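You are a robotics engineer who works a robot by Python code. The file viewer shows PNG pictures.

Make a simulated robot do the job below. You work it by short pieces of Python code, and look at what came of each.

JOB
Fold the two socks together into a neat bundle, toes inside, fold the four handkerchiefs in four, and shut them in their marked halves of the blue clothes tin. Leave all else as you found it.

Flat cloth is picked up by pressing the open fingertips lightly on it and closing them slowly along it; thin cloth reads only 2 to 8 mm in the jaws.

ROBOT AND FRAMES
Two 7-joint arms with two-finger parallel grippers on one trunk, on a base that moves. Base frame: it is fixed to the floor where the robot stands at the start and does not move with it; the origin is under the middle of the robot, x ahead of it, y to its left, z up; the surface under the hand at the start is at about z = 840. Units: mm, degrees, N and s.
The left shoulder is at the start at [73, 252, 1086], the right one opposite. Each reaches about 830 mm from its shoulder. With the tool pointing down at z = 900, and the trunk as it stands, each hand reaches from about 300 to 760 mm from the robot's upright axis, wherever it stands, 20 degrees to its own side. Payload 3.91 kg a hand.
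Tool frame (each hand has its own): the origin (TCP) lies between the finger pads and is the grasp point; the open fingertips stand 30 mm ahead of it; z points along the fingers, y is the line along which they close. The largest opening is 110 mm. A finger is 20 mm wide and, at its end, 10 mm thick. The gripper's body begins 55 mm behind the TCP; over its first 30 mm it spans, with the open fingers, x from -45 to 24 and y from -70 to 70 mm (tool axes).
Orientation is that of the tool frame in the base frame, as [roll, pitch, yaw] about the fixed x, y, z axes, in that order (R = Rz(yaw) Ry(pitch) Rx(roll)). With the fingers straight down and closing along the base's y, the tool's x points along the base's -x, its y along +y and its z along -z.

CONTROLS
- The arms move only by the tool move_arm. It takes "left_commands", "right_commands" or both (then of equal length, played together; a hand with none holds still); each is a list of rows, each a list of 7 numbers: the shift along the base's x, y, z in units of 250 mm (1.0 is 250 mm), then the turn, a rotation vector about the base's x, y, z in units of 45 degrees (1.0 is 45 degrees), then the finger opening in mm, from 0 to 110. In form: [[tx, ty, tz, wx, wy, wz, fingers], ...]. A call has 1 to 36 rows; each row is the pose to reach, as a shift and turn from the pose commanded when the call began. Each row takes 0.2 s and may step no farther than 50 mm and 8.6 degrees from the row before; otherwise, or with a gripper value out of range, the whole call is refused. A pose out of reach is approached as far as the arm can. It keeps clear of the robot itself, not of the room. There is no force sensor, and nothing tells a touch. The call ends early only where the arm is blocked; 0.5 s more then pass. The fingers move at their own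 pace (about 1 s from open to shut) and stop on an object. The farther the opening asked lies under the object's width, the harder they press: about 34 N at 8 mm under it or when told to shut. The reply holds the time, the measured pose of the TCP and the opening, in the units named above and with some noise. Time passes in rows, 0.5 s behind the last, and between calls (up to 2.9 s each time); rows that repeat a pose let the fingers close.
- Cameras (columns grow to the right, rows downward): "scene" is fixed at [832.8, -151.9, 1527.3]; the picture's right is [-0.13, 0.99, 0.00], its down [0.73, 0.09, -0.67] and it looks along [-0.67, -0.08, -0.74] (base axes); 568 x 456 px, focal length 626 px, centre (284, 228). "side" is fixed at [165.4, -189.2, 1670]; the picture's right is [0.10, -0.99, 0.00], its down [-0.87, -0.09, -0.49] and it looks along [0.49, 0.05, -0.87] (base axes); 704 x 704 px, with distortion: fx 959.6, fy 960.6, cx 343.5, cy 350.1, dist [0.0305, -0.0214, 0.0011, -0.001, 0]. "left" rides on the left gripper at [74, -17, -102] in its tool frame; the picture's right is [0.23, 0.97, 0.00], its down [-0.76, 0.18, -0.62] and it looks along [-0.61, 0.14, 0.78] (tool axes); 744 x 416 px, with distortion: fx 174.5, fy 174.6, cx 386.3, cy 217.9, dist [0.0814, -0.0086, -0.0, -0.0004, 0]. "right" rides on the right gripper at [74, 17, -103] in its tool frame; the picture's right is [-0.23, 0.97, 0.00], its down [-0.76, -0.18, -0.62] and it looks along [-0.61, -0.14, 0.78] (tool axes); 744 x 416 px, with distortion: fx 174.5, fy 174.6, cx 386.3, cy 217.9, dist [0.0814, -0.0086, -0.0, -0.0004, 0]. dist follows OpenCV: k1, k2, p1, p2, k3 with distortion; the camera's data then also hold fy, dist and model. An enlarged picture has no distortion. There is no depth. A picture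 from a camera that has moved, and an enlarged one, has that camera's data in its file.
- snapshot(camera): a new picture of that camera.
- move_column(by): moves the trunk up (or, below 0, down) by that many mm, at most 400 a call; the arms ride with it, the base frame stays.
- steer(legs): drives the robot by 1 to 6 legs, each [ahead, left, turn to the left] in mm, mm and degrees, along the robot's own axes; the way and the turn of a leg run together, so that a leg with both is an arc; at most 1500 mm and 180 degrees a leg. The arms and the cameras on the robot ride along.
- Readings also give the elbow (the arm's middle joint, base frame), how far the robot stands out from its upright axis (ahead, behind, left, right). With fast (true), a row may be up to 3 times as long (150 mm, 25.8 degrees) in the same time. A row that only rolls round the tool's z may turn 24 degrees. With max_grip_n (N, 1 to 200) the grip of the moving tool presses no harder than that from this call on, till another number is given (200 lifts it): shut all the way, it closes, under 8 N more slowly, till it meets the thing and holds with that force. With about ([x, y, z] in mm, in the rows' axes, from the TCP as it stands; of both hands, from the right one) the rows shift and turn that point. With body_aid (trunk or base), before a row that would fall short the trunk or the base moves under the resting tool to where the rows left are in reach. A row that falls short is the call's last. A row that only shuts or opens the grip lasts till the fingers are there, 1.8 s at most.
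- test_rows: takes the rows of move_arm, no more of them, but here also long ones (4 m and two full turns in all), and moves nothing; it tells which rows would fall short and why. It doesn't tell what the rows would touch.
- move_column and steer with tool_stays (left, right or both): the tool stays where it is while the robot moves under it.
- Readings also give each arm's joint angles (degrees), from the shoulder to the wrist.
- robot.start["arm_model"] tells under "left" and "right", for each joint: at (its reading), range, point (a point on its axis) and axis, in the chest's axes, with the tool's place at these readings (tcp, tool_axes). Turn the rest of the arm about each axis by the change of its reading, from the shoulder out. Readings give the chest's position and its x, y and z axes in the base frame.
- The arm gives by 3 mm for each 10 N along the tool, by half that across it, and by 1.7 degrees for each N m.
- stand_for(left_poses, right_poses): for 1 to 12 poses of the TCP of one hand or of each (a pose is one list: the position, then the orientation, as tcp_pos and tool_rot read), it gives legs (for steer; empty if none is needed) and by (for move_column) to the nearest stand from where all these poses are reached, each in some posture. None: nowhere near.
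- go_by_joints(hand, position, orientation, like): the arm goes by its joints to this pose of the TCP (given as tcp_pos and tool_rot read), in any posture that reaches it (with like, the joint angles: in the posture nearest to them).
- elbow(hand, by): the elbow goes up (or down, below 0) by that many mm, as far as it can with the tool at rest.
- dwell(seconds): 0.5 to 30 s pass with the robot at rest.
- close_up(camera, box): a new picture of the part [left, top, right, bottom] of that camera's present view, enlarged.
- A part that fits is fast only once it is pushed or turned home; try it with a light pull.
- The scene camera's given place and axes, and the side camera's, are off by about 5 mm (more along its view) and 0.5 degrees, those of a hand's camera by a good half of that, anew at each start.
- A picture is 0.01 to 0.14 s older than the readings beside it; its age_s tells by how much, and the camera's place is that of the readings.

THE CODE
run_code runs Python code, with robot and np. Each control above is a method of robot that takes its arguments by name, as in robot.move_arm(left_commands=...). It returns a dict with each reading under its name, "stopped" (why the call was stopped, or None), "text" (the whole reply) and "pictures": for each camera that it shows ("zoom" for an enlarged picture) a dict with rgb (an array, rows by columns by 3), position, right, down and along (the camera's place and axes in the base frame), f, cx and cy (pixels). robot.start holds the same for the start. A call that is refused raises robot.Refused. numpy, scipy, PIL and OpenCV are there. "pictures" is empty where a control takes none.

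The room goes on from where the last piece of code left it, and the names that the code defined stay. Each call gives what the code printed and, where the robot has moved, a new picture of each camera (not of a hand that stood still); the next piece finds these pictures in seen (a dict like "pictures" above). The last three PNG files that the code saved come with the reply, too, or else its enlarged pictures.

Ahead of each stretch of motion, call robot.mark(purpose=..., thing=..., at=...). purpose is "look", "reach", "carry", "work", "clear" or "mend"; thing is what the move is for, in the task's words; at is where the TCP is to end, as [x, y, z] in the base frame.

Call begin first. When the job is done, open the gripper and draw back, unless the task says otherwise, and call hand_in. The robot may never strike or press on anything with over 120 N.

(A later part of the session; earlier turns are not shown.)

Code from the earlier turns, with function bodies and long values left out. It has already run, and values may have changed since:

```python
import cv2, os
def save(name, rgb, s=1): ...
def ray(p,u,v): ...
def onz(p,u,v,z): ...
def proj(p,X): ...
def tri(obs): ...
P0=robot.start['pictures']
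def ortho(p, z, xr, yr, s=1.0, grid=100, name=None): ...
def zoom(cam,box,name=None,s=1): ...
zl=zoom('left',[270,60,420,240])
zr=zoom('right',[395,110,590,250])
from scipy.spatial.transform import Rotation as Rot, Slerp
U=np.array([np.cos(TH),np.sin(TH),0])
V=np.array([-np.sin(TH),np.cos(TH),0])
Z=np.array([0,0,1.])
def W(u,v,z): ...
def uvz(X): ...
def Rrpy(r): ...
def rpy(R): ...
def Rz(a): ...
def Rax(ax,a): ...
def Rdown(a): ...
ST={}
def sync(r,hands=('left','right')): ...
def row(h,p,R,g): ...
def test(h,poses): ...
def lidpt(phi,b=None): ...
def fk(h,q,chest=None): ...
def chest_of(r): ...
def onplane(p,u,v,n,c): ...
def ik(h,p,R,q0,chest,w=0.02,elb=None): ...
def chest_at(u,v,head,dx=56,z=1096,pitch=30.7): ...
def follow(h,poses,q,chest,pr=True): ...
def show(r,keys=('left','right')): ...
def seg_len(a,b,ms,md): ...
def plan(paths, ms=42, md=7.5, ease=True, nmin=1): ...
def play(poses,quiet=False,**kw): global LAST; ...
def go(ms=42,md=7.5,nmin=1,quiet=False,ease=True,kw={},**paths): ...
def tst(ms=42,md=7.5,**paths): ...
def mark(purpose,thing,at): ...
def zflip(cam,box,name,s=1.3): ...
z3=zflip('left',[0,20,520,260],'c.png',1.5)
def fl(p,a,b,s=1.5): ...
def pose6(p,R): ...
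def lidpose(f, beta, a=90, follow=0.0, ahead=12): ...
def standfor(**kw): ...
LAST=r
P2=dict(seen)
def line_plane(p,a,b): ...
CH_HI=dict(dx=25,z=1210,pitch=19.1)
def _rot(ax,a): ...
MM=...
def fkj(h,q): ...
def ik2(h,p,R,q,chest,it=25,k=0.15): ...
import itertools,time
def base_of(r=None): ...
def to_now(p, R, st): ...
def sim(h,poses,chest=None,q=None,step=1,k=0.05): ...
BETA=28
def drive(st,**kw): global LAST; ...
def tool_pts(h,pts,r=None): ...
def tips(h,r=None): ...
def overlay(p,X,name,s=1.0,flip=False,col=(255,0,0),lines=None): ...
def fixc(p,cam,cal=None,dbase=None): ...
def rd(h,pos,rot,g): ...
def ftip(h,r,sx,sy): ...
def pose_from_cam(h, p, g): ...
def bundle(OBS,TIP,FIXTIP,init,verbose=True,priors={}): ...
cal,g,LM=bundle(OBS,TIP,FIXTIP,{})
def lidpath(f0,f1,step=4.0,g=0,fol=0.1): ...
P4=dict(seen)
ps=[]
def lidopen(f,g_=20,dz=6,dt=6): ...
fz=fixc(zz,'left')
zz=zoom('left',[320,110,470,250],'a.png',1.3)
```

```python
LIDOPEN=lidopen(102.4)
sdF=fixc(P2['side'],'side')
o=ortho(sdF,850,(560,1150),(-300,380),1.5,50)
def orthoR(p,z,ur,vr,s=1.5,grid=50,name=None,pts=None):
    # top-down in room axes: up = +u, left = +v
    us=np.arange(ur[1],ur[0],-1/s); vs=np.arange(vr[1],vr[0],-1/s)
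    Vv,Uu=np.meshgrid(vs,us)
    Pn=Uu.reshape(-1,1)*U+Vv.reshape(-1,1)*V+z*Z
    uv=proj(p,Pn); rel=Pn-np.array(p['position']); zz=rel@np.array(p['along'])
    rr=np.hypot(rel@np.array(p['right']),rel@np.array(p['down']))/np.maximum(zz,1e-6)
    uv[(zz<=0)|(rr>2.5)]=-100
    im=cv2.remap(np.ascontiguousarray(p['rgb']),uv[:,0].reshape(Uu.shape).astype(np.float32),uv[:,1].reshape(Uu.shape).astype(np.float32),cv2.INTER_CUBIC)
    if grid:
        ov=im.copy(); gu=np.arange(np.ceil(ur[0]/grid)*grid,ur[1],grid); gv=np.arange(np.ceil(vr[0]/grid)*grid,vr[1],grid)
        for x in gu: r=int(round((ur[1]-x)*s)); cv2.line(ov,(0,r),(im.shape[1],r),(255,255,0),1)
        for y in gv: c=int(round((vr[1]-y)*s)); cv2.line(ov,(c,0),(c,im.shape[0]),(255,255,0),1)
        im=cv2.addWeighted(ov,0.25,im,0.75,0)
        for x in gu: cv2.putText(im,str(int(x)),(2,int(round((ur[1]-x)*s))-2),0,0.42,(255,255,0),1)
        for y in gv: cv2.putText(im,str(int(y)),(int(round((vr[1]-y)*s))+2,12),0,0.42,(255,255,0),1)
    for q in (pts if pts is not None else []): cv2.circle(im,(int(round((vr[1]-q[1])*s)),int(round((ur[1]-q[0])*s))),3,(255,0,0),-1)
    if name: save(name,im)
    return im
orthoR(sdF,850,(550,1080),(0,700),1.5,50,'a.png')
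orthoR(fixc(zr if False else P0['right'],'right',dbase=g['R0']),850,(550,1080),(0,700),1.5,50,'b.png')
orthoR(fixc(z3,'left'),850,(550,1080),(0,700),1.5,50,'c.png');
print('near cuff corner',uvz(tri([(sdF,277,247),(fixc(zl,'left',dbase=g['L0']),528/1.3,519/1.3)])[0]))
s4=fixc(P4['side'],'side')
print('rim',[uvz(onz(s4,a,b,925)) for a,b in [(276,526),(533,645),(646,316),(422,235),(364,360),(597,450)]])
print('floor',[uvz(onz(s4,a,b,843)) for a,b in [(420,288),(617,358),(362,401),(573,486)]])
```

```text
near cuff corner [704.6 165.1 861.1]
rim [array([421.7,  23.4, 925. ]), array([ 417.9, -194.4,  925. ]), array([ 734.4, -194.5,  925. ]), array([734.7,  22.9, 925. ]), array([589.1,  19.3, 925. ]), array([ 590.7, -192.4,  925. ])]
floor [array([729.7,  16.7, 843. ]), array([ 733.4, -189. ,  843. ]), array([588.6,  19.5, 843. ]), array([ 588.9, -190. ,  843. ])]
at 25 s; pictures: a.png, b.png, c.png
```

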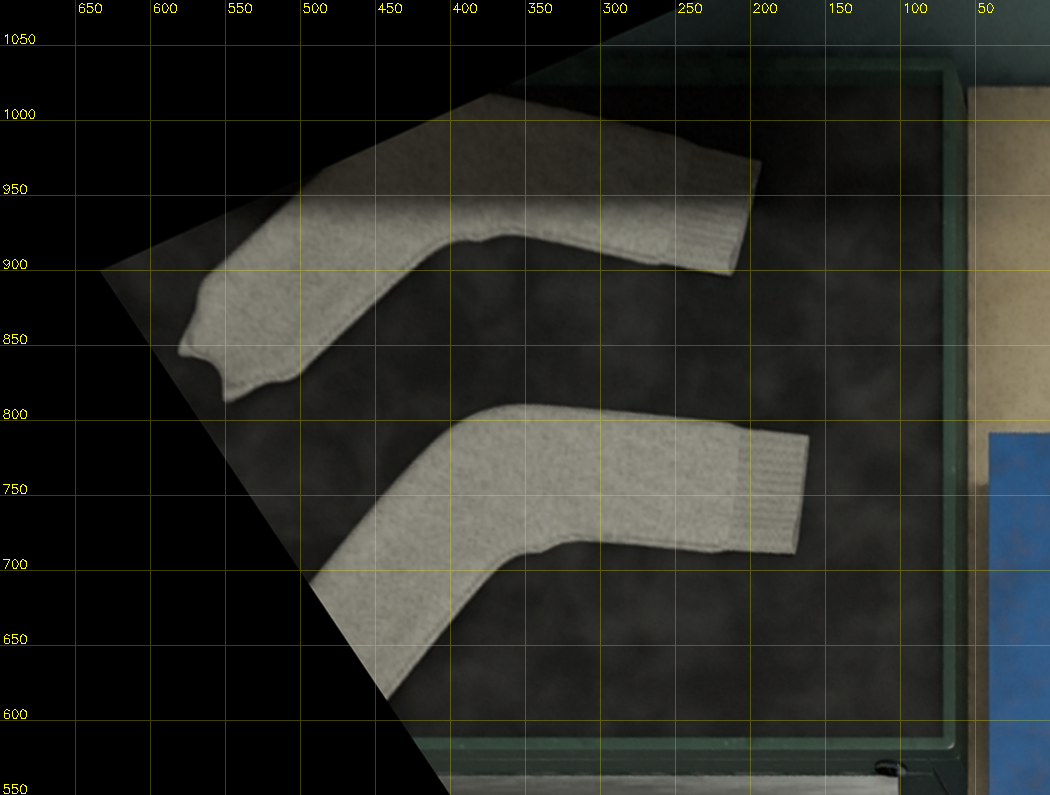

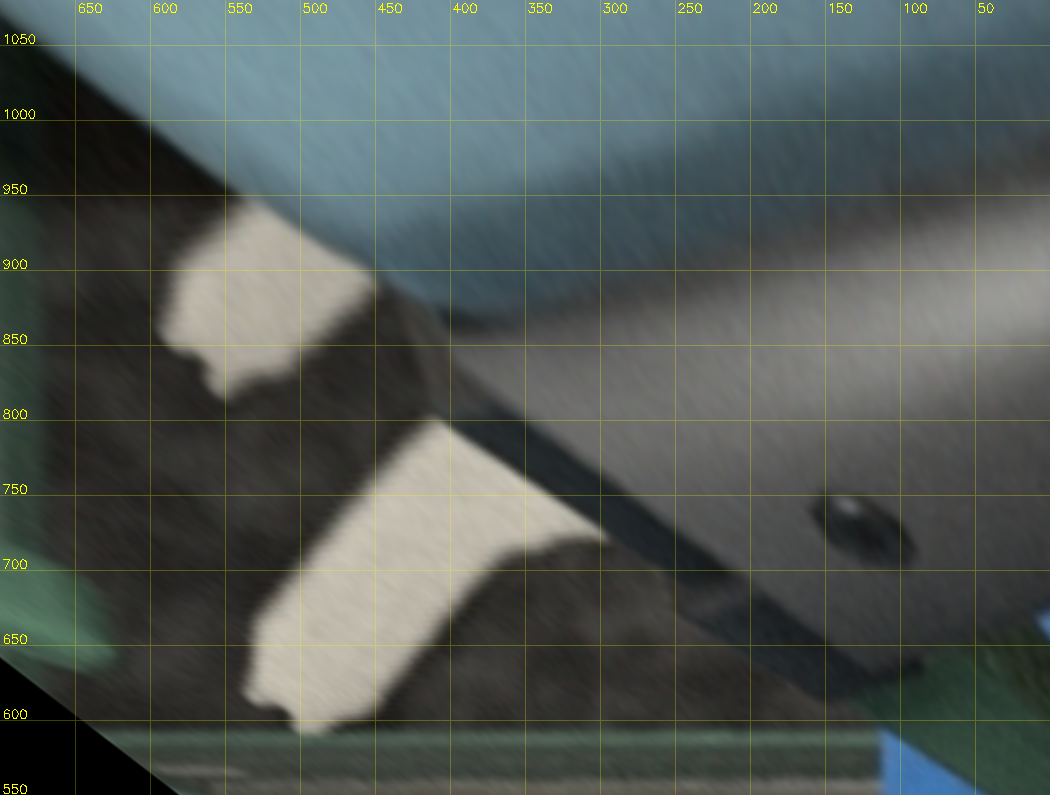

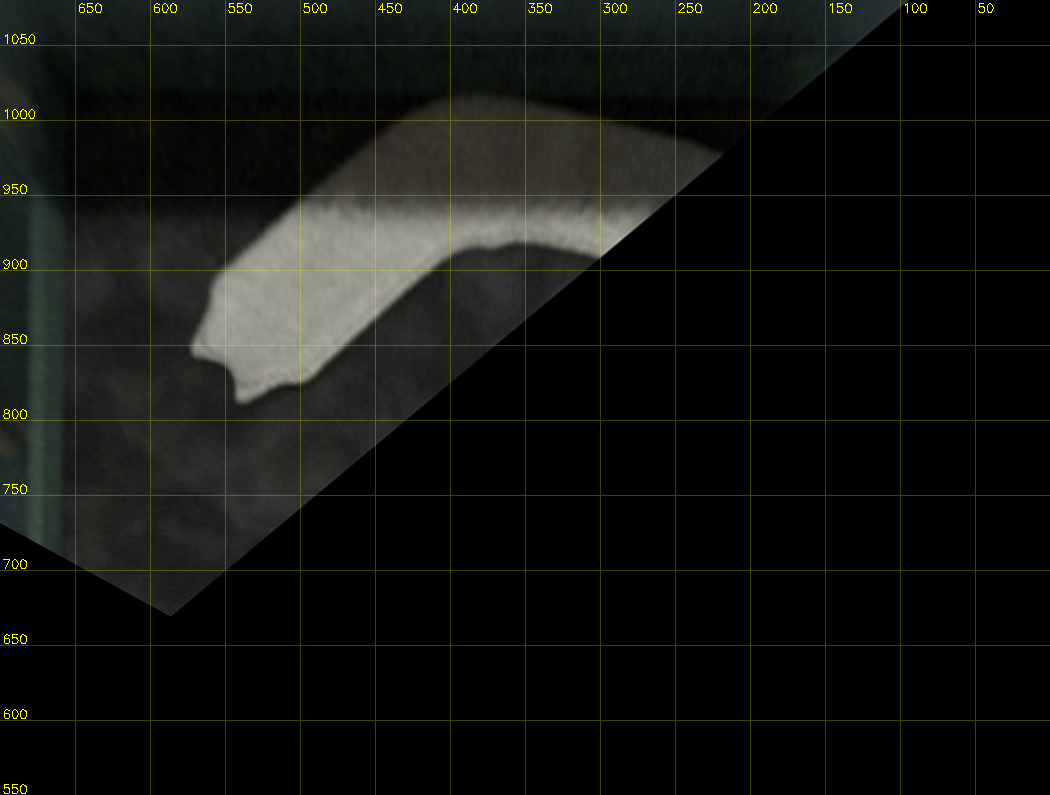

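```python
BOX={'rack':([-450,655,0],[495,1000,1900]),'wshelf':([808,-85,1160],[1045,830,1230]),'lid1':([722,-200,925],[772,25,1090]),'lid2':([750,-200,1090],[840,25,1255]),
'tin':([412,-198,840],[735,25,930]),'table':([378,-2500,700],[1045,55,840]),'cab':([555,60,0],[1045,690,858]),'fan':([620,-520,840],[800,-240,1200]),'wall':([1045,-2500,0],[1200,1200,2500])}
def clear(pts,P,A,skip=()):
    S=[];
    for f in (0,.33,.66,1): S.append((pts[1]+(pts[3]-pts[1])*f,65,'ua'))
    for f,rad in ((.25,55),(.45,70),(.62,70),(.8,50),(1,58)): S.append((pts[3]+(pts[5]-pts[3])*f,rad,'fa'))
    for t,rad in (([0,45,-85],32),([0,-45,-85],32),([-30,0,-75],22),([0,0,-130],45),([78,0,-105],28)): S.append((P+A@np.array(t,float),rad,'hand'))
    X=uvz(np.array([s[0] for s in S])); rad=np.array([s[1] for s in S]); best=(1e9,'','')
    for n,(lo,hi) in BOX.items():
        if n in skip: continue
        d=np.linalg.norm(np.maximum(np.maximum(np.array(lo)-X,X-np.array(hi)),0),axis=1)-rad
        if n in('cab','table','tin'): d=d+np.array([30 if s[2]=='hand' else 0 for s in S])
        i=d.argmin()
        if d[i]<best[0]: best=(round(d[i]),n,S[i][2])
    return best
def sim(h,poses,chest=None,q=None,step=1,k=0.05,pr=True,skip=()):
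    chest=chest or chest_of(LAST); q=np.array(LAST[h+'_joint angles'] if q is None else q,float); worst=(1e9,);mm=99;ee=0;bb=999
    for i,x in enumerate(poses):
        q,e,mg,d,pts=ik2(h,x[0],x[1],q,chest,it=10,k=k); c=clear(pts,x[0],x[1].as_matrix(),skip)
        worst=min(worst,c+(i,));mm=min(mm,mg);ee=max(ee,e);bb=min(bb,d)
        if pr and step and(i%step==0 or i==len(poses)-1): print(uvz(x[0]).round(0),'e',round(e,1),'mg',round(mg),'body',round(d),c,'q',q.round(0),'elb',uvz(pts[3]).round(0))
    if pr: print(h,'worst',worst,'margin',round(mm),'err',round(ee,1),'body',round(bb))
    return q
def G(u,v,z,a,tilt=0,lean=0):
    # pose from the fingertip point; a: yaw of the closing axis from +v (ccw), tilt: about the closing axis (tips forward), lean: about tool x
    R=Rdown(a)*Rax([0,1,0],-tilt)*Rax([1,0,0],lean)
    return W(u,v,z)-R.as_matrix()[:,2]*30,R
print(uvz(G(900,200,850,-14,15)[1].as_matrix().T))
KEY={'right':[G(944,238,852,-14,15),G(850,220,915,-10,25),G(754,200,855,-6.5,10),G(740,300,960,10,10),G(715,410,870,30,10)],
     'left':[G(858,535,852,41,10),G(740,510,915,45,15),G(633,492,855,49,5),G(700,410,960,40,10),G(765,330,865,30,10)]}
CH_LO=dict(dx=57,z=1096,pitch=30.7); CH_MID=dict(dx=41,z=1153,pitch=25)
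res=[];t0=time.time()
for cn,CH in (('hi',CH_HI),('mid',CH_MID),('lo',CH_LO)):
  for st in itertools.product((250,310),(200,260,320),(-33,-18,-3)):
    ch=chest_at(*st,**CH); out=[]
    for h in KEY:
        best=None
        for q0 in ([60,20,-20,90,20,-70,0],[80,40,-55,90,60,-80,30],[100,60,-80,90,100,-90,40]):
            q=np.array(q0,float);cl=1e9;mm=99;ee=0
            for i,(p,R) in enumerate(KEY[h]):
                q,e,mg,d,pts=ik2(h,p,R,q,ch,it=16 if i==0 else 9,k=0.05); cl=min(cl,clear(pts,p,R.as_matrix())[0]);mm=min(mm,mg);ee=max(ee,e)
            s=min(cl,60)+min(mm,15)-3*ee
            if best is None or s>best[0]: best=(round(s),cl,round(mm),round(ee),q0[1])
        out.append(best)
    res.append((min(o[0] for o in out),cn,st,out))
res.sort(key=lambda x:-x[0]); print(time.time()-t0)
for x in res[:16]: print(x)
```

```text
[[-0.9  0.2 -0.3]
 [ 0.2  1.   0. ]
 [ 0.3 -0.1 -1. ]]
6.158458948135376
(-41, 'hi', (310, 320, -18), [(4, -1, 5, 0, 40), (-41, -52, 11, 0, 60)])
(-48, 'mid', (310, 320, -18), [(-23, -38, 20, 0, 60), (-48, -50, 2, 0, 40)])
(-50, 'hi', (250, 200, -3), [(-11, -17, 6, 0, 40), (-50, -65, 23, 0, 60)])
(-50, 'hi', (250, 260, -3), [(-5, -10, 5, 0, 40), (-50, -65, 20, 0, 60)])
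(-50, 'hi', (250, 320, -18), [(20, 5, 19, 0, 60), (-50, -65, 18, 0, 60)])
(-50, 'hi', (310, 200, -3), [(-50, -65, 22, 0, 60), (-50, -65, 20, 0, 60)])
(-50, 'hi', (310, 260, -3), [(-49, -64, 23, 0, 60), (-50, -65, 18, 0, 60)])
(-50, 'hi', (310, 320, -3), [(-35, -50, 18, 0, 60), (-50, -65, 16, 0, 60)])
(-50, 'mid', (250, 200, -3), [(-34, -49, 20, 0, 60), (-50, -65, 16, 0, 60)])
(-50, 'mid', (250, 260, -3), [(-30, -45, 20, 0, 60), (-50, -65, 16, 0, 60)])
(-51, 'mid', (310, 200, -3), [(-50, -65, 17, 0, 60), (-51, -65, 14, 0, 60)])
(-51, 'lo', (310, 320, -18), [(-39, -54, 15, 0, 60), (-51, -50, 0, 0, 20)])
(-52, 'mid', (250, 260, -18), [(3, -12, 15, 0, 60), (-52, -65, 13, 0, 60)])
(-52, 'mid', (310, 260, -3), [(-50, -65, 17, 0, 60), (-52, -65, 13, 0, 60)])
(-53, 'mid', (250, 320, -18), [(16, 1, 23, 0, 60), (-53, -65, 12, 0, 60)])
(-53, 'mid', (250, 320, -3), [(-22, -37, 20, 0, 60), (-53, -65, 12, 0, 60)])
at 25 s; pictures: none, as the robot has not moved
```

```python
def ik_sw(h,p,R,chest,sw,q=None,it=30):
    # sw: elbow swivel, 0 = hanging down, 90 = out to the side
    c,C=chest;m=MM[h];pt=C.T@(p-c);Rt=C.T@R.as_matrix()
    q=np.array([60,30,-30,90,40,-70,20] if q is None else q,float)
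    sh=m['p'][1]; wr=pt-Rt[:,2]*190; ax=(wr-sh)/np.linalg.norm(wr-sh)
    dn=C.T@np.array([0,0,-1.]); dn-=ax*(dn@ax); dn/=np.linalg.norm(dn); out=np.cross(ax,dn)*(1 if h=='left' else -1)
    s_=np.radians(sw); nrm=-np.sin(s_)*dn+np.cos(s_)*out
    for n in range(it):
        P,A,pts,axs=fkj(h,q); w=Rot.from_matrix(Rt@A.T).as_rotvec()
        Je=np.zeros(7); Je[:3]=np.cross(axs[:3],pts[3]-pts[:3])@nrm
        e=np.r_[pt-P,w*200,-(pts[3]-sh)@nrm*0.5];J=np.vstack([np.cross(axs,P-pts).T,axs.T*200,Je*0.5])
        if np.abs(e).max()<0.3: break
        dq=np.degrees(J.T@np.linalg.solve(J@J.T+30*np.eye(7),e)); dq*=min(1,20/max(np.abs(dq).max(),1e-9)); q=q+dq
        q[3]=max(q[3],3)
    P,A,pts,axs=fkj(h,q); err=np.linalg.norm(pt-P)+3*np.degrees(Rot.from_matrix(Rt@A.T).magnitude())
    mg=np.minimum(q-m['lo'],m['hi']-q)
    return q,err,mg.min(),pts@C.T+c
def swivel_of(h,r=None):
    r=r or LAST; P,A,pts=fk(h,r[h+'_joint angles'],chest_of(r)); sh,el,wr=pts[1],pts[3],pts[5]
    ax=(wr-sh)/np.linalg.norm(wr-sh); dn=-Z+ax*ax[2]; dn/=np.linalg.norm(dn); out=np.cross(ax,dn)*(1 if h=='left' else -1)
    return np.degrees(np.arctan2((el-sh)@out,(el-sh)@dn))
print(swivel_of('left'),swivel_of('right'))
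def table(h,keys,ch,sws=(0,15,30,45,60,75,90,110)):
    T=[]
    for p,R in keys:
        q=None;rowv=[]
        for sw in sws:
            q,e,mg,pts=ik_sw(h,p,R,ch,sw,q); rowv.append((clear(pts,p,R.as_matrix())[0],mg,e))
        T.append(rowv)
    return np.array(T)
res=[];t0=time.time()
for cn,CH in (('hi',CH_HI),('lo',CH_LO)):
  for st in itertools.product((220,270,320),(150,200,250,300),(-48,-33,-18,-3)):
    ch=chest_at(*st,**CH); out=[]
    for h in KEY:
        T=table(h,KEY[h],ch); S=np.minimum(np.minimum(T[...,0],50),T[...,1]*4)-5*T[...,2]
        out.append((round(S.max(1).min()),round(S.min(0).max()),S.argmax(1)))
    res.append((min(o[1] for o in out)+min(o[0] for o in out),cn,st,out))
res.sort(key=lambda x:-x[0]); print(time.time()-t0)
for x in res[:14]: print(x)
```

```text
54.216215750165276 111.39662887456068
20.083969593048096
(-34, 'hi', (320, 300, -33), [(-5, -5, array([6, 7, 4, 6, 5])), (-13, -21, array([4, 7, 7, 7, 5]))])
(-54, 'hi', (270, 150, -3), [(-15, -15, array([0, 2, 3, 3, 4])), (-20, -34, array([0, 3, 3, 4, 7]))])
(-56, 'hi', (320, 300, -18), [(-3, -11, array([1, 0, 4, 7, 3])), (-28, -28, array([0, 7, 7, 7, 7]))])
(-57, 'hi', (220, 200, -3), [(1, 1, array([0, 0, 7, 7, 6])), (-17, -40, array([1, 2, 2, 4, 6]))])
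(-63, 'hi', (220, 250, -3), [(6, 1, array([0, 0, 4, 7, 7])), (-21, -42, array([0, 2, 2, 3, 6]))])
(-70, 'lo', (320, 300, -18), [(-25, -37, array([2, 7, 7, 7, 4])), (-33, -33, array([4, 7, 4, 6, 7]))])
(-83, 'hi', (220, 300, -3), [(9, 7, array([1, 7, 4, 7, 7])), (-35, -48, array([2, 0, 1, 3, 6]))])
(-87, 'hi', (270, 200, -3), [(-25, -25, array([0, 0, 3, 3, 3])), (-33, -54, array([1, 2, 2, 4, 7]))])
(-92, 'hi', (320, 150, -3), [(-41, -51, array([0, 2, 3, 3, 3])), (-29, -47, array([0, 3, 3, 4, 7]))])
(-94, 'lo', (320, 250, -18), [(-31, -43, array([1, 7, 7, 7, 4])), (-47, -47, array([7, 5, 6, 6, 6]))])
(-96, 'hi', (270, 250, -3), [(-17, -28, array([0, 0, 4, 7, 3])), (-34, -62, array([0, 2, 2, 7, 7]))])
(-100, 'lo', (270, 300, -33), [(-50, -50, array([5, 6, 7, 6, 6])), (-28, -28, array([4, 5, 5, 7, 6]))])
(-102, 'hi', (320, 200, -18), [(-17, -17, array([2, 3, 3, 3, 5])), (-51, -51, array([2, 7, 2, 7, 6]))])
(-104, 'hi', (320, 250, -18), [(-14, -17, array([1, 0, 4, 7, 3])), (-52, -52, array([2, 3, 7, 7, 6]))])
at 25 s; pictures: none, as the robot has not moved
```

```python
def ptable(h,keys,ch,sws=(0,20,40,60,80,100,120)):
    for p,R in keys:
        q=None;s=''
        for sw in sws:
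            q,e,mg,pts=ik_sw(h,p,R,ch,sw,q); c=clear(pts,p,R.as_matrix()); m=MM[h]; j=np.minimum(q-m['lo'],m['hi']-q).argmin()+1
            s+=f'|{c[0]:4d}{c[1][:3]} j{j}:{mg:4.0f}'+('!' if e>2 else ' ')
        print(uvz(p).round(0),s)
for st,CH in [((200,120,-3),CH_HI),((220,150,-18),CH_HI),((320,300,-33),CH_HI),((220,150,-10),CH_LO)]:
    print(st,CH)
    for h in KEY: print(h);ptable(h,KEY[h],chest_at(*st,**CH))
```

```text
(200, 120, -3) {'dx': 25, 'z': 1210, 'pitch': 19.1}
right
[936. 240. 881.] |  24wsh j4:   9!|  24wsh j4:   9!|  24wsh j4:   9!|  23wsh j3:  -3!|  23wsh j3: -17!|  23wsh j3: -34!|  23wsh j3: -50!
[838. 222. 942.] |   9wsh j2:   6 |   9wsh j2:  15 |   9wsh j6:  18 |   7lid j6:  23 |   6lid j6:  31 |   9wsh j2:  30 |   9wsh j3:  26 
[749. 201. 885.] | -36tin j6:   5 | -25tin j6:   6 |   5tin j6:  11 |   2lid j6:  19 | -12lid j6:  30 |  -7lid j2:  38 |  16lid j3:  24 
[735. 299. 990.] |  48wsh j2:  -2 |  48wsh j6:   2 |  48wsh j6:   7 |  48wsh j6:  15 |  48wsh j2:  24 |  48wsh j2:  24 |  48wsh j2:  21 
[710. 407. 900.] |  88wsh j2: -12 |  88wsh j2:  -8 |  88wsh j2:  -5 |  88wsh j2:  -3 |  88wsh j2:  -2 |  88wsh j2:  -2 |  88wsh j2:  -4 
left
[854. 532. 882.] |  34wsh j4:   9!|  34wsh j4:   9!|  34wsh j4:   9!|  34wsh j4:   9!|  33wsh j3:   9!|  34wsh j3: -16!|  34wsh j3: -30!
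[735. 505. 944.] |  55wsh j6:   5 |  55wsh j6:   6 |  55wsh j6:  10 |  17rac j6:  18 |  -5rac j6:  29 |  -6rac j6:  41 |  13rac j3:  22 
[631. 490. 885.] |  86cab j6:  -5 |  96cab j6:  -3 |  35rac j6:   4 | -16rac j6:  15 | -46rac j6:  28 | -50rac j3:  43 | -30rac j3:  18 
[696. 407. 990.] |  79wsh j6: -11 |  79wsh j6: -10 |  78rac j6:  -3 |  33rac j6:   8 |   8rac j6:  21 |   8rac j6:  35 |  32rac j3:  24 
[760. 327. 895.] |  51wsh j2:   7 |  51wsh j6:  12 |  51wsh j6:  16 |  51wsh j6:  24 |  51wsh j2:  33 |  51wsh j2:  32 |  51wsh j3:  25 
(220, 150, -18) {'dx': 25, 'z': 1210, 'pitch': 19.1}
right
[936. 240. 881.] |  35wsh j2:   2!|  33lid j2:   2!|  34lid j2:   1!|  38wsh j2:  -2!|  21lid j3: -17!|  26lid j3: -38!|  39wsh j3: -66!
[838. 222. 942.] |   9wsh j2:  -5 |   9wsh j2:   2 |   9wsh j2:   8 |   9wsh j2:  12 |   9wsh j2:  13 |   9wsh j2:  13 |   9wsh j2:  10 
[749. 201. 885.] | -11tin j2:   0 |  -4tin j2:  10 |  22tin j6:  15 |  26lid j2:  21 |  13lid j2:  23 |  15lid j2:  22 |  33lid j2:  17 
[735. 299. 990.] |  48wsh j2: -12 |  48wsh j2:  -4 |  48wsh j2:   2 |  48wsh j2:   6 |  48wsh j2:   9 |  48wsh j2:   8 |  48wsh j2:   6 
[710. 407. 900.] |  95wsh j2: -21!|  95wsh j2: -20!|  95wsh j2: -20!|  95wsh j2: -20!|  95wsh j2: -23!|  95wsh j2: -23!|  95wsh j2: -24!
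left
[854. 532. 882.] |  33wsh j6:  17 |  33wsh j6:  18 |  33wsh j6:  22 |  32rac j6:  28 |  19rac j6:  37 |  22rac j6:  46 |  25wsh j3:  24 
[735. 505. 944.] |  55wsh j6:  -6 |  55wsh j6:  -6 |  10rac j6:  -0 | -43rac j6:  10 | -65rac j6:  23 | -65rac j6:  38 | -48rac j3:  11 
[631. 490. 885.] |  64cab j6: -13 |  74cab j6: -11 |  -1rac j6:  -2 | -62rac j6:  10 | -65rac j6:  25 | -65rac j4:  27 | -65rac j3:   6 
[696. 407. 990.] |  54cab j6: -22 |  62cab j6: -21 |  38rac j6: -12 | -17rac j6:   1 | -47rac j6:  17 | -46rac j4:  32 | -16rac j3:  15 
[760. 327. 895.] |  51wsh j6:  -0 |  51wsh j6:   0 |  51wsh j6:   6 |  51wsh j6:  16 |  47rac j6:  28 |  51wsh j6:  42 |  51wsh j3:  21 
(320, 300, -33) {'dx': 25, 'z': 1210, 'pitch': 19.1}
right
[936. 240. 881.] |  14wsh j2:  -8 |  13wsh j2:  -6 |  11wsh j2:  -3 |   9wsh j2:  -2 |   6wsh j2:  -1 |   3wsh j2:  -1 |   0wsh j2:  -3 
[838. 222. 942.] |   9wsh j2:   1 |  -1tin j6:  10 |   9wsh j6:  14 |   9wsh j6:  21 |   9wsh j2:  28 |   9wsh j2:  26 |   9wsh j2:  21 
[749. 201. 885.] |  19tin j6:  -1 | -50tin j6:   0 | -25tin j6:   7 |  27lid j6:  17 |   9lid j6:  30 |   9lid j2:  33 |  28lid j3:  24 
[735. 299. 990.] |  48wsh j6: -12 |  36tin j6: -10 |  33tin j6:  -3 |  48wsh j6:   9 |  48wsh j2:  22 |  48wsh j2:  21 |  48wsh j2:  18 
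[710. 407. 900.] |  70cab j2:  -9 |  59cab j2:  -2 |  57tin j2:   3 |  78tin j2:   6 |  61lid j2:   6 |  79lid j2:   4 |  80wsh j2:  -1 
left
[854. 532. 882.] | -21cab j6:  -6 |  -8cab j6:  -5 | -14rac j6:   1 |  -8rac j6:  12 | -17rac j6:  25 | -15rac j4:  36 | -31wsh j3:  10 
[735. 505. 944.] | -20cab j6: -23 | -22cab j6: -25 | -29rac j6: -18 | -13rac j6:  -5 | -21rac j4:   7 | -18rac j4:   7 |  -5rac j3:   3 
[631. 490. 885.] |  49rac j6: -19 | -46rac j6: -18 | -65rac j6:  -9 | -56rac j4:  -3 | -26rac j4:  -3 | -20rac j4:  -3 |  -1rac j4:  -3 
[696. 407. 990.] | -21cab j6: -39 |  -4cab j6: -38 |  31rac j6: -26 |  16rac j6:  -9 |  11rac j4:   6 |  13rac j4:   6 |  23rac j4:   6 
[760. 327. 895.] | -21cab j6: -13 | -13cab j6: -13 |  29cab j6:  -6 |  34rac j6:   5 |  34rac j6:  20 |  -9wsh j4:  29 |  -7wsh j3:  19 
(220, 150, -10) {'dx': 57, 'z': 1096, 'pitch': 30.7}
right
[936. 240. 881.] |  27wsh j2:   5!|  27wsh j2:   5!|  27wsh j2:   5!|  27wsh j2:   4!|  27wsh j2:   4!|  27wsh j2:   4!|  27wsh j3: -32!
[838. 222. 942.] | -14tin j2:  -1 | -48tin j6:  -1 | -28tin j6:   1 | -10lid j6:   8 | -19lid j6:  18 |  -6lid j6:  30 |   9wsh j2:  27 
[749. 201. 885.] | -53tin j6: -14 | -65tin j6: -13 | -65tin j6:  -6 | -22tin j6:   5 | -31lid j6:  18 | -31lid j6:  33 |  -4lid j3:  30 
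[735. 299. 990.] |  17tin j6: -16 |  14tin j6: -15 |  13tin j6:  -8 |  14lid j6:   2 |   7lid j6:  14 |  40lid j2:  22 |  48wsh j2:  20 
[710. 407. 900.] |  27tin j2: -17 |  23tin j2:  -9 |  32tin j2:  -3 |  52tin j2:   1 |  65lid j2:   4 |  66lid j2:   4 |  88wsh j2:   1 
left
[854. 532. 882.] |  16cab j6:   3 |  25cab j6:   4 |  33wsh j6:   9 |  20rac j6:  16 |   5rac j6:  26 |   6rac j6:  36 |  21rac j3:  23 
[735. 505. 944.] | -22cab j6: -21 |  -5cab j6: -21 |  -1rac j6: -13 | -51rac j6:  -1 | -65rac j6:  14 | -65rac j6:  30 | -48rac j1:  15 
[631. 490. 885.] |   9cab j6: -33 |  21cab j6: -29 | -23rac j6: -17 | -65rac j6:  -1 | -65rac j6:  16 | -65rac j4:  23 | -65rac j3:   8 
[696. 407. 990.] | -19cab j6: -36 |  -6cab j6: -34 |  35cab j6: -23 |  -7rac j6:  -8 | -41rac j6:   8 | -44rac j6:  25 | -17rac j1:  11 
[760. 327. 895.] | -17cab j6: -15 | -24cab j6: -14 |   1cab j6:  -7 |  51wsh j6:   4 |  46rac j6:  18 |  46rac j6:  33 |  51wsh j3:  27
at 25 s; pictures: none, as the robot has not moved
```

```python
CH_TOP=dict(dx=8,z=1262,pitch=13.5)
KEY={'right':[G(938,238,852,-14,28),G(850,220,910,-10,30),G(754,200,855,-6.5,20)],
     'left':[G(858,535,852,30,20),G(740,510,910,34,25),G(633,492,855,38,20),G(700,410,950,30,25),G(765,330,865,25,15)]}
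res=[];t0=time.time()
for cn,CH in (('top',CH_TOP),('hi',CH_HI)):
  for st in itertools.product((220,250,280),(110,150,190,230),(-13,-3,7,17)):
    ch=chest_at(*st,**CH); out=[]
    for h in KEY:
        T=table(h,KEY[h],ch,sws=(10,25,40,55,70,90)); S=np.minimum(np.minimum(T[...,0],40),T[...,1]*4)-5*T[...,2]
        out.append((round(S.max(1).min()),round(S.min(0).max()),S.min(0).round()))
    res.append((min(o[1] for o in out),cn,st,out))
res.sort(key=lambda x:-x[0]); print(time.time()-t0)
for x in res[:12]: print(x)
x=res[0]
for h in KEY: print(h);ptable(h,KEY[h],chest_at(*x[2],**(CH_TOP if x[1]=='top' else CH_HI)))
```

```text
12.157033205032349
(17, 'top', (220, 190, -3), [(20, 19, array([-32., -17.,  10.,  19.,   9.,   8.])), (18, 17, array([ 17.,  17.,  -5., -46., -67., -65.]))])
(17, 'top', (220, 230, -3), [(30, 22, array([-39., -25.,   3.,  22.,  10.,  12.])), (24, 17, array([ 17.,  15., -30., -67., -67., -65.]))])
(10, 'top', (250, 150, -3), [(18, 10, array([-31., -17.,  10.,   3.,  -5.,  -8.])), (22, 17, array([ 11.,  10.,  17., -28., -59., -65.]))])
(5, 'top', (250, 190, -3), [(23, 5, array([-42., -26.,   2.,   5.,  -5.,  -7.])), (15, 6, array([  6.,   5., -12., -56., -65., -65.]))])
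(5, 'top', (250, 230, -3), [(28, 10, array([-50., -33.,  -4.,  10.,  -3.,  -3.])), (10, 5, array([  5.,   1., -39., -67., -67., -65.]))])
(5, 'top', (280, 110, -3), [(8, 5, array([-28., -14.,   5.,  -9., -15., -21.])), (19, 19, array([  5.,   6.,  19.,  -2., -37., -62.]))])
(3, 'top', (280, 150, -3), [(4, 3, array([-40., -25.,   3.,  -9., -18., -22.])), (11, 11, array([ -1.,  -1.,  11., -35., -65., -65.]))])
(-2, 'hi', (220, 150, -3), [(14, 5, array([-66., -55., -26.,   5.,  -6., -10.])), (9, -2, array([-17., -16.,  -2., -37., -65., -65.]))])
(-5, 'top', (280, 110, 7), [(0, -5, array([-44., -29.,  -5., -30., -43., -47.])), (25, 25, array([ 22.,  23.,  25.,  14., -20., -41.]))])
(-6, 'top', (280, 190, -3), [(8, -4, array([-51., -33.,  -4.,  -6., -19., -21.])), (4, -6, array([ -6.,  -7., -18., -64., -67., -65.]))])
(-7, 'top', (280, 230, -3), [(16, -3, array([-57., -40., -11.,  -3., -16., -18.])), (-2, -7, array([ -7., -11., -47., -67., -67., -65.]))])
(-8, 'hi', (250, 110, -3), [(1, -7, array([-65., -52., -24.,  -7., -19., -25.])), (17, -8, array([-26., -23.,  -8., -15., -48., -65.]))])
right
[924. 241. 878.] |  31wsh j4:   9!|  31wsh j4:   9!|  31wsh j4:   9!|  31wsh j4:   9!|  31wsh j4:   9!|  31wsh j4:   9!|  31wsh j4:   9!
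[835. 223. 936.] |  27tin j2:  12 |  22tin j6:  22 |  31wsh j6:  23 |  15lid j6:  27 |  11lid j6:  34 |  20lid j2:  41 |  30lid j3:  22 
[744. 201. 883.] | -29tin j2:  16 | -22tin j6:  15 |  11tin j6:  17 |  31lid j6:  24 |  11lid j6:  33 |  12lid j3:  38 |  32lid j3:  19 
left
[849. 530. 880.] |  45wsh j4:   9!|  45wsh j4:   9!|  45wsh j4:   9!|  45wsh j4:   9!|  45wsh j4:   9!|  45wsh j4:   9!|  45wsh j3:   5!
[729. 503. 937.] |  96wsh j2:  16 |  74rac j6:  17 |  14rac j6:  20 | -31rac j6:  26 | -55rac j6:  35 | -56rac j3:  42 | -33rac j3:  21 
[625. 486. 883.] | 101cab j6:  13 |  68rac j6:  12 |  -3rac j6:  15 | -55rac j6:  21 | -65rac j6:  31 | -65rac j3:  37 | -57rac j3:  16 
[689. 404. 977.] | 131wsh j6:   7 | 107rac j6:   5 |  42rac j6:   7 |  -5rac j6:  15 | -29rac j6:  25 | -25rac j6:  38 |   4rac j3:  23 
[758. 327. 894.] |  68wsh j2:   4 |  68wsh j2:  12 |  68wsh j2:  19 |  68wsh j2:  24 |  68wsh j2:  25 |  68wsh j2:  24 |  68wsh j2:  19
at 25 s; pictures: none, as the robot has not moved
```

```python
S2=(245,195,-3)
pL,RL_=G(640,430,1075,30,28); pR,RR_=G(630,140,1075,-12,28)
pLn,RLn=to_now(pL-Z*52,RL_,S2); pRn,RRn=to_now(pR-Z*52,RR_,S2)
p0,R0l,_=ST['left']; out1=p0-R0l.as_matrix()[:,2]*65-U*5
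def mid(Ra,Rb,f): return Rot.from_rotvec((Rb*Ra.inv()).as_rotvec()*f)*Ra
pr0,Rr0,_=ST['right']
b,hd=base_of()
pathL=[(out1,R0l,20),(W(700,-30,1305),mid(R0l,RLn,.15),30),(W(625,-10,1200),mid(R0l,RLn,.5),50),(pLn,RLn,60)]
pathR=[(pr0+(b+Rz(hd).apply([380,-480,1250])-pr0)*.25,mid(Rr0,RRn,.1),100),(b+Rz(hd).apply([350,-500,1260]),mid(Rr0,RRn,.35),90),(b+Rz(hd).apply([400,-350,1170]),mid(Rr0,RRn,.7),70),(pRn,RRn,60)]
ps=plan(dict(left=pathL,right=pathR)); tst(left=pathL,right=pathR)
ql=sim('left',ps['left'],step=3); qr=sim('right',ps['right'],step=3)
```

```text
17 rows; every row is in reach
[ 843.  -68. 1266.] e 0.0 mg 13 body 261 (25, 'wshelf', 'ua') q [ 117.   25.  -53.   48.   87. -102.  -17.] elb [ 726.  237. 1267.]
[ 770.  -38. 1304.] e 0.0 mg 11 body 272 (12, 'wshelf', 'ua') q [ 118.   33.  -52.   73.   93. -104.    6.] elb [ 740.  277. 1266.]
[ 680.  -25. 1277.] e 0.0 mg 14 body 192 (1, 'wshelf', 'ua') q [ 116.   37.  -55.   99.   93. -101.   35.] elb [ 747.  298. 1254.]
[ 631.  -12. 1208.] e 0.0 mg 16 body 150 (-7, 'wshelf', 'ua') q [113.  38. -61. 117.  85. -99.  61.] elb [ 750.  303. 1236.]
[ 620.   -8. 1135.] e 0.0 mg 15 body 156 (-6, 'wshelf', 'ua') q [ 109.   37.  -71.  125.   74. -100.   82.] elb [ 749.  293. 1215.]
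[ 615.   -6. 1061.] e 0.0 mg 12 body 175 (-1, 'wshelf', 'ua') q [ 105.   33.  -81.  126.   64. -103.  101.] elb [ 744.  271. 1190.]
[ 614.   -5. 1049.] e 0.0 mg 12 body 178 (1, 'wshelf', 'ua') q [ 105.   32.  -83.  126.   63. -103.  104.] elb [ 742.  267. 1188.]
left worst (-7, 'wshelf', 'ua', 9) margin 9 err 0.0 body 148
[ -42. -358. 1305.] e 0.0 mg 6 body 276 (373, 'tin', 'ua') q [  51.  135.  -16.  124.   84. -109.  109.] elb [-166.  -99. 1415.]
[  62. -380. 1277.] e 0.0 mg 13 body 236 (373, 'tin', 'ua') q [  33.  133.    1.  123.   89. -102.  109.] elb [-118. -153. 1430.]
[ 162. -374. 1236.] e 0.0 mg 14 body 204 (367, 'fan', 'hand') q [ 16. 133.  16. 124.  92. -93. 109.] elb [ -68. -194. 1433.]
[ 254. -327. 1177.] e 0.0 mg 11 body 168 (281, 'fan', 'hand') q [  1. 136.  29. 129.  93. -82. 111.] elb [ -12. -225. 1432.]
[ 309. -242. 1118.] e 0.0 mg 6 body 124 (239, 'fan', 'hand') q [-14. 141.  44. 138.  90. -78. 123.] elb [  55. -250. 1419.]
[ 360. -151. 1058.] e 0.0 mg 1 body 107 (202, 'tin', 'hand') q [-51. 146.  76. 140.  78. -96. 133.] elb [ 155. -305. 1295.]
[ 367. -138. 1049.] e 3.1 mg 0 body 106 (193, 'tin', 'hand') q [ -61.  147.   84.  140.   75. -102.  133.] elb [ 169. -310. 1252.]
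right worst (193, 'tin', 'hand', 16) margin 0 err 3.1 body 106
at 25 s; pictures: scene, side
```

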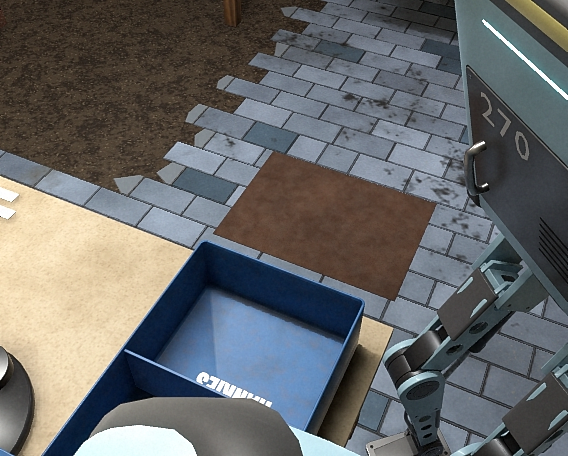

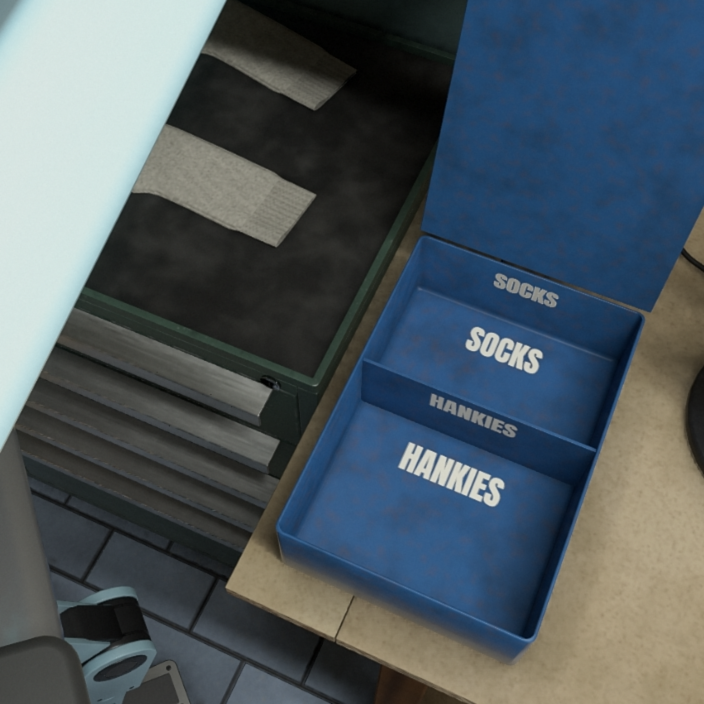

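```python
mark('clear','lid handle of the blue tin',out1)
r=go(left=[(p0-R0l.as_matrix()[:,2]*15-U*5,R0l,20),(out1,R0l,24)],ms=25)
r=robot.move_column(by=53); LAST=r; sync(r); show(r); print(r['chest axes'])
def jsim(h,q0,q1,n=10,chest=None):
    chest=chest or chest_of(LAST)
    for f in np.linspace(0,1,n):
        q=np.array(q0)+(np.array(q1)-q0)*f; P,A,pts=fk(h,q,chest)
        tip=uvz(P+A[:,2]*30)
        print(uvz(P).round(0),'tip',tip.round(0),clear(pts,P,A),'elb',uvz(pts[3]).round(0))
pLn,RLn=to_now(pL,RL_,S2); pRn,RRn=to_now(pR,RR_,S2)
qL,e,mg,pts=ik_sw('left',pLn,RLn,chest_of(LAST),22); print(qL,e,mg); jsim('left',LAST['left_joint angles'],qL)
qR,e,mg,pts=ik_sw('right',pRn,RRn,chest_of(LAST),60); print(qR,e,mg); jsim('right',LAST['right_joint angles'],qR)
```

```text
t 25.9 stopped None base [277.5, 128.4, -62.5] chest [284.0, 115.0, 1210.0] travel [-459.0, 55.0] out [680.0, 280.0, 450.0, 640.0]
left uvz [ 847.5  -48.  1303.3] cmd [ 846.7  -47.4 1303.2] rot [-168.6, 27.7, 77.4] g 23.5 elb [ 722.  240. 1289.] q [ 122.   25.  -51.   44.   87. -106.  -18.]
t 27.1 stopped None base [277.5, 128.4, -62.5] chest [267.3, 149.2, 1261.7] travel [-512.0, 2.0] out [670.0, 280.0, 410.0, 640.0]
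left uvz [ 842.2  -40.5 1372.3] cmd [ 842.2  -40.5 1372.3] rot [-169.5, 29.1, 76.7] g 23.5 elb [ 638.  215. 1409.] q [ 120.   10.  -28.    8.   55. -105.  -39.]
right uvz [ -57.5 -354.9 1361.2] cmd [ -57.5 -354.9 1361.2] rot [-179.8, 55.0, 12.3] g 110.0 elb [-186. -112. 1454.] q [  34.  129.  -10.  120.   79. -115.  110.]
[[0.4555, -0.8811, -0.1273], [0.8883, 0.4593, -0.0006], [0.059, -0.1128, 0.9919]]
[  48.4    2.7  -31.6  118.6    4.7 -132.6   46.5] 0.009276991488228897 -17.578084877191287
[ 842.  -41. 1372.] tip [ 838.  -56. 1347.] (114, 'wall', 'hand') elb [ 639.  214. 1408.]
[ 837.  -59. 1333.] tip [ 835.  -70. 1305.] (121, 'lid2', 'hand') elb [ 649.  198. 1366.]
[ 826.  -73. 1294.] tip [ 826.  -81. 1265.] (84, 'lid2', 'fa') elb [ 654.  186. 1322.]
[ 808.  -82. 1256.] tip [ 811.  -88. 1226.] (44, 'lid2', 'fa') elb [ 655.  179. 1276.]
[ 784.  -87. 1220.] tip [ 790.  -91. 1191.] (16, 'lid2', 'hand') elb [ 652.  176. 1230.]
[ 756.  -85. 1187.] tip [ 763.  -89. 1158.] (-11, 'lid2', 'hand') elb [ 643.  177. 1185.]
[ 723.  -77. 1159.] tip [ 732.  -81. 1130.] (-14, 'lid2', 'hand') elb [ 631.  183. 1141.]
[ 687.  -61. 1135.] tip [ 698.  -65. 1107.] (30, 'lid2', 'hand') elb [ 614.  193. 1099.]
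[ 650.  -37. 1116.] tip [ 662.  -43. 1089.] (73, 'lid2', 'hand') elb [ 593.  207. 1060.]
[ 614.   -5. 1101.] tip [ 626.  -12. 1075.] (102, 'cab', 'ua') elb [ 568.  224. 1025.]
[  68.6   26.8  -59.5  134.1   50.7 -131.6  107. ] 0.053576659553624964 -16.624047553484985
[ -58. -355. 1362.] tip [ -79. -367. 1345.] (428, 'tin', 'ua') elb [-185. -112. 1455.]
[ -51. -368. 1295.] tip [ -70. -379. 1275.] (428, 'tin', 'ua') elb [-199. -149. 1400.]
[ -24. -373. 1232.] tip [ -42. -383. 1209.] (428, 'tin', 'ua') elb [-197. -183. 1342.]
[  19. -370. 1176.] tip [   4. -379. 1152.] (427, 'tin', 'hand') elb [-179. -215. 1287.]
[  75. -356. 1132.] tip [  62. -366. 1107.] (371, 'tin', 'hand') elb [-146. -242. 1236.]
[ 138. -332. 1102.] tip [ 128. -343. 1075.] (319, 'tin', 'hand') elb [-100. -262. 1193.]
[ 204. -298. 1085.] tip [ 197. -309. 1057.] (279, 'tin', 'hand') elb [ -43. -275. 1159.]
[ 267. -253. 1080.] tip [ 263. -265. 1053.] (241, 'tin', 'hand') elb [  21. -278. 1136.]
[ 322. -199. 1087.] tip [ 323. -212. 1060.] (234, 'tin', 'hand') elb [  88. -271. 1125.]
[ 367. -138. 1102.] tip [ 372. -151. 1075.] (239, 'fan', 'hand') elb [ 155. -254. 1124.]
at 27 s; pictures: scene, right, left, side
```

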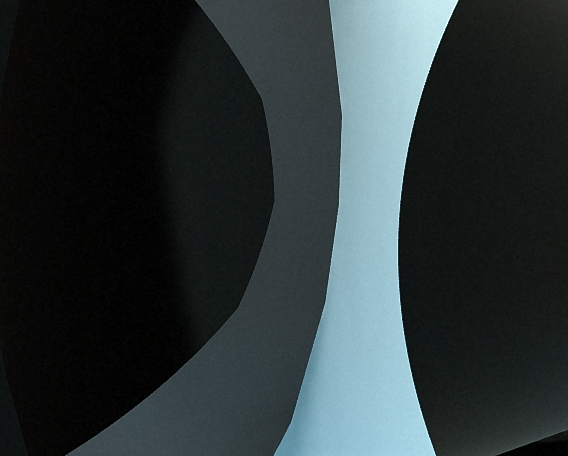

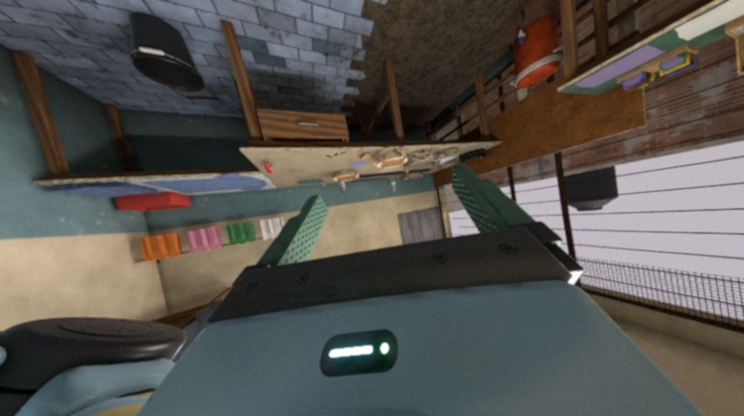

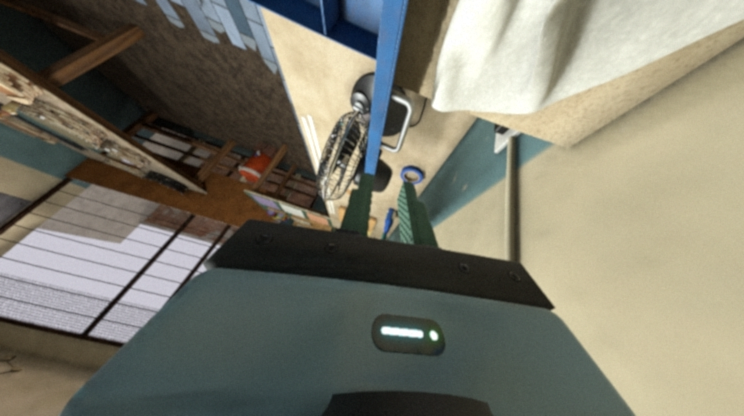

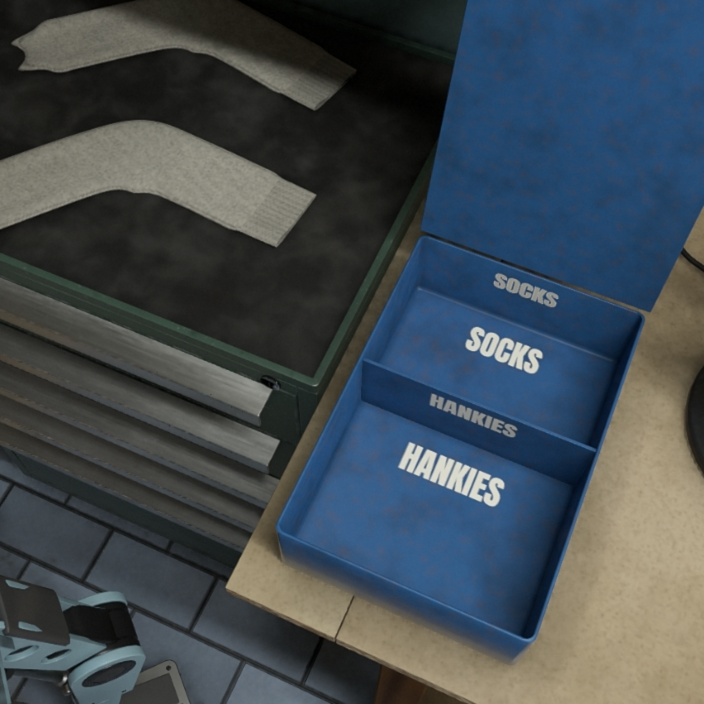

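```python
P5=dict(seen)
CH_TOP=dict(dx=-23,z=1262,pitch=7.3)
KEY={'right':[G(934,238,852,-14,32),G(850,220,910,-10,30),G(754,200,855,-6.5,20)],
     'left':[G(858,535,852,33,22),G(740,510,910,34,25),G(633,492,855,38,20),G(700,410,950,30,30),G(765,330,865,25,15)]}
res=[]
for st in itertools.product((265,285,305,325),(150,180,210,240),(-10,-3,4)):
    ch=chest_at(*st,**CH_TOP); out=[]
    for h in KEY:
        T=table(h,KEY[h],ch,sws=(10,25,40,55,70,90)); S=np.minimum(np.minimum(T[...,0],40),T[...,1]*3)-5*T[...,2]
        out.append((round(S.max(1).min()),round(S.min(0).max()),S.min(0).round()))
    res.append((min(o[1] for o in out),st,out))
res.sort(key=lambda x:-x[0])
for x in res[:8]: print(x)
for h in KEY: print(h);ptable(h,KEY[h],chest_at(*res[0][1],**CH_TOP))
s5=fixc(P5['side'],'side'); print('knee',[uvz(onz(s5,157,655,z)) for z in (400,450,500)], 'toe',uvz(onz(s5,175,662,20)))
```

```text
(16, (265, 240, -3), [(30, 16, array([-44., -28.,   1.,  16.,   4.,   4.])), (19, 16, array([ 16.,  13., -36., -67., -67., -65.]))])
(13, (265, 210, -3), [(30, 13, array([-39., -23.,   5.,  13.,   2.,   1.])), (21, 21, array([ 21.,  15., -17., -59., -67., -65.]))])
(12, (285, 150, -3), [(15, 12, array([-28., -14.,  12.,   1.,  -6., -11.])), (22, 22, array([ 19.,  17.,  22., -23., -57., -65.]))])
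(11, (265, 180, -3), [(28, 11, array([-30., -16.,  11.,  11.,   2.,  -0.])), (23, 23, array([ 23.,  19.,   4., -39., -67., -65.]))])
(10, (265, 240, -10), [(30, 29, array([-33., -18.,   9.,  29.,  18.,  19.])), (10, 10, array([ 10.,   3., -48., -67., -67., -65.]))])
(8, (285, 240, -3), [(28, 8, array([-49., -33.,  -5.,   8.,  -5.,  -6.])), (13, 13, array([ 13.,   6., -41., -67., -67., -65.]))])
(7, (305, 150, -3), [(7, 7, array([-34., -20.,   7.,  -7., -14., -20.])), (17, 17, array([ 14.,  11.,  17., -27., -63., -65.]))])
(6, (285, 180, -3), [(18, 6, array([-36., -22.,   6.,   2.,  -7., -10.])), (18, 18, array([ 18.,  13.,   0., -45., -67., -65.]))])
right
[919. 242. 877.] |  64wsh j2:  14 |  63wsh j2:  21 |  58lid j2:  28 |  38lid j2:  33 |  29lid j2:  35 |  22wsh j2:  34 |  11wsh j3:  23 
[835. 223. 936.] |  24tin j2:  15 |   4tin j6:  19 |  31wsh j6:  20 |  12lid j6:  25 |   5lid j6:  32 |  13lid j3:  41 |  19lid j3:  21 
[744. 201. 883.] | -25tin j6:  14 | -34tin j6:  13 |   2tin j6:  16 |  32lid j6:  23 |   9lid j6:  32 |   9lid j3:  38 |  24lid j3:  17 
left
[849. 529. 880.] |  48wsh j2:  11 |  48wsh j2:  17 |  48wsh j2:  22 |  42rac j2:  25 |  34rac j2:  27 |  34rac j2:  26 |  44rac j3:  23 
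[729. 503. 937.] |  96wsh j2:  14 |  47rac j6:  14 | -15rac j6:  16 | -60rac j6:  23 | -65rac j6:  32 | -65rac j3:  40 | -57rac j3:  21 
[625. 486. 883.] | 101cab j6:  11 |  36rac j6:   9 | -34rac j6:  12 | -65rac j6:  19 | -65rac j6:  29 | -65rac j3:  35 | -65rac j3:  16 
[687. 402. 976.] | 108rac j6:   9 |  84rac j6:   5 |  20rac j6:   6 | -24rac j6:  11 | -45rac j6:  21 | -38rac j6:  33 |  -5rac j3:  23 
[758. 327. 894.] |  68wsh j2:   1 |  68wsh j2:  10 |  68wsh j2:  16 |  68wsh j2:  20 |  65rac j2:  21 |  68wsh j2:  20 |  68wsh j2:  15 
knee [array([351.2, 193.5, 400. ]), array([345.9, 180.9, 450. ]), array([340.6, 168.2, 500. ])] toe [393.7 256.8  20. ]
at 27 s; pictures: none, as the robot has not moved
```

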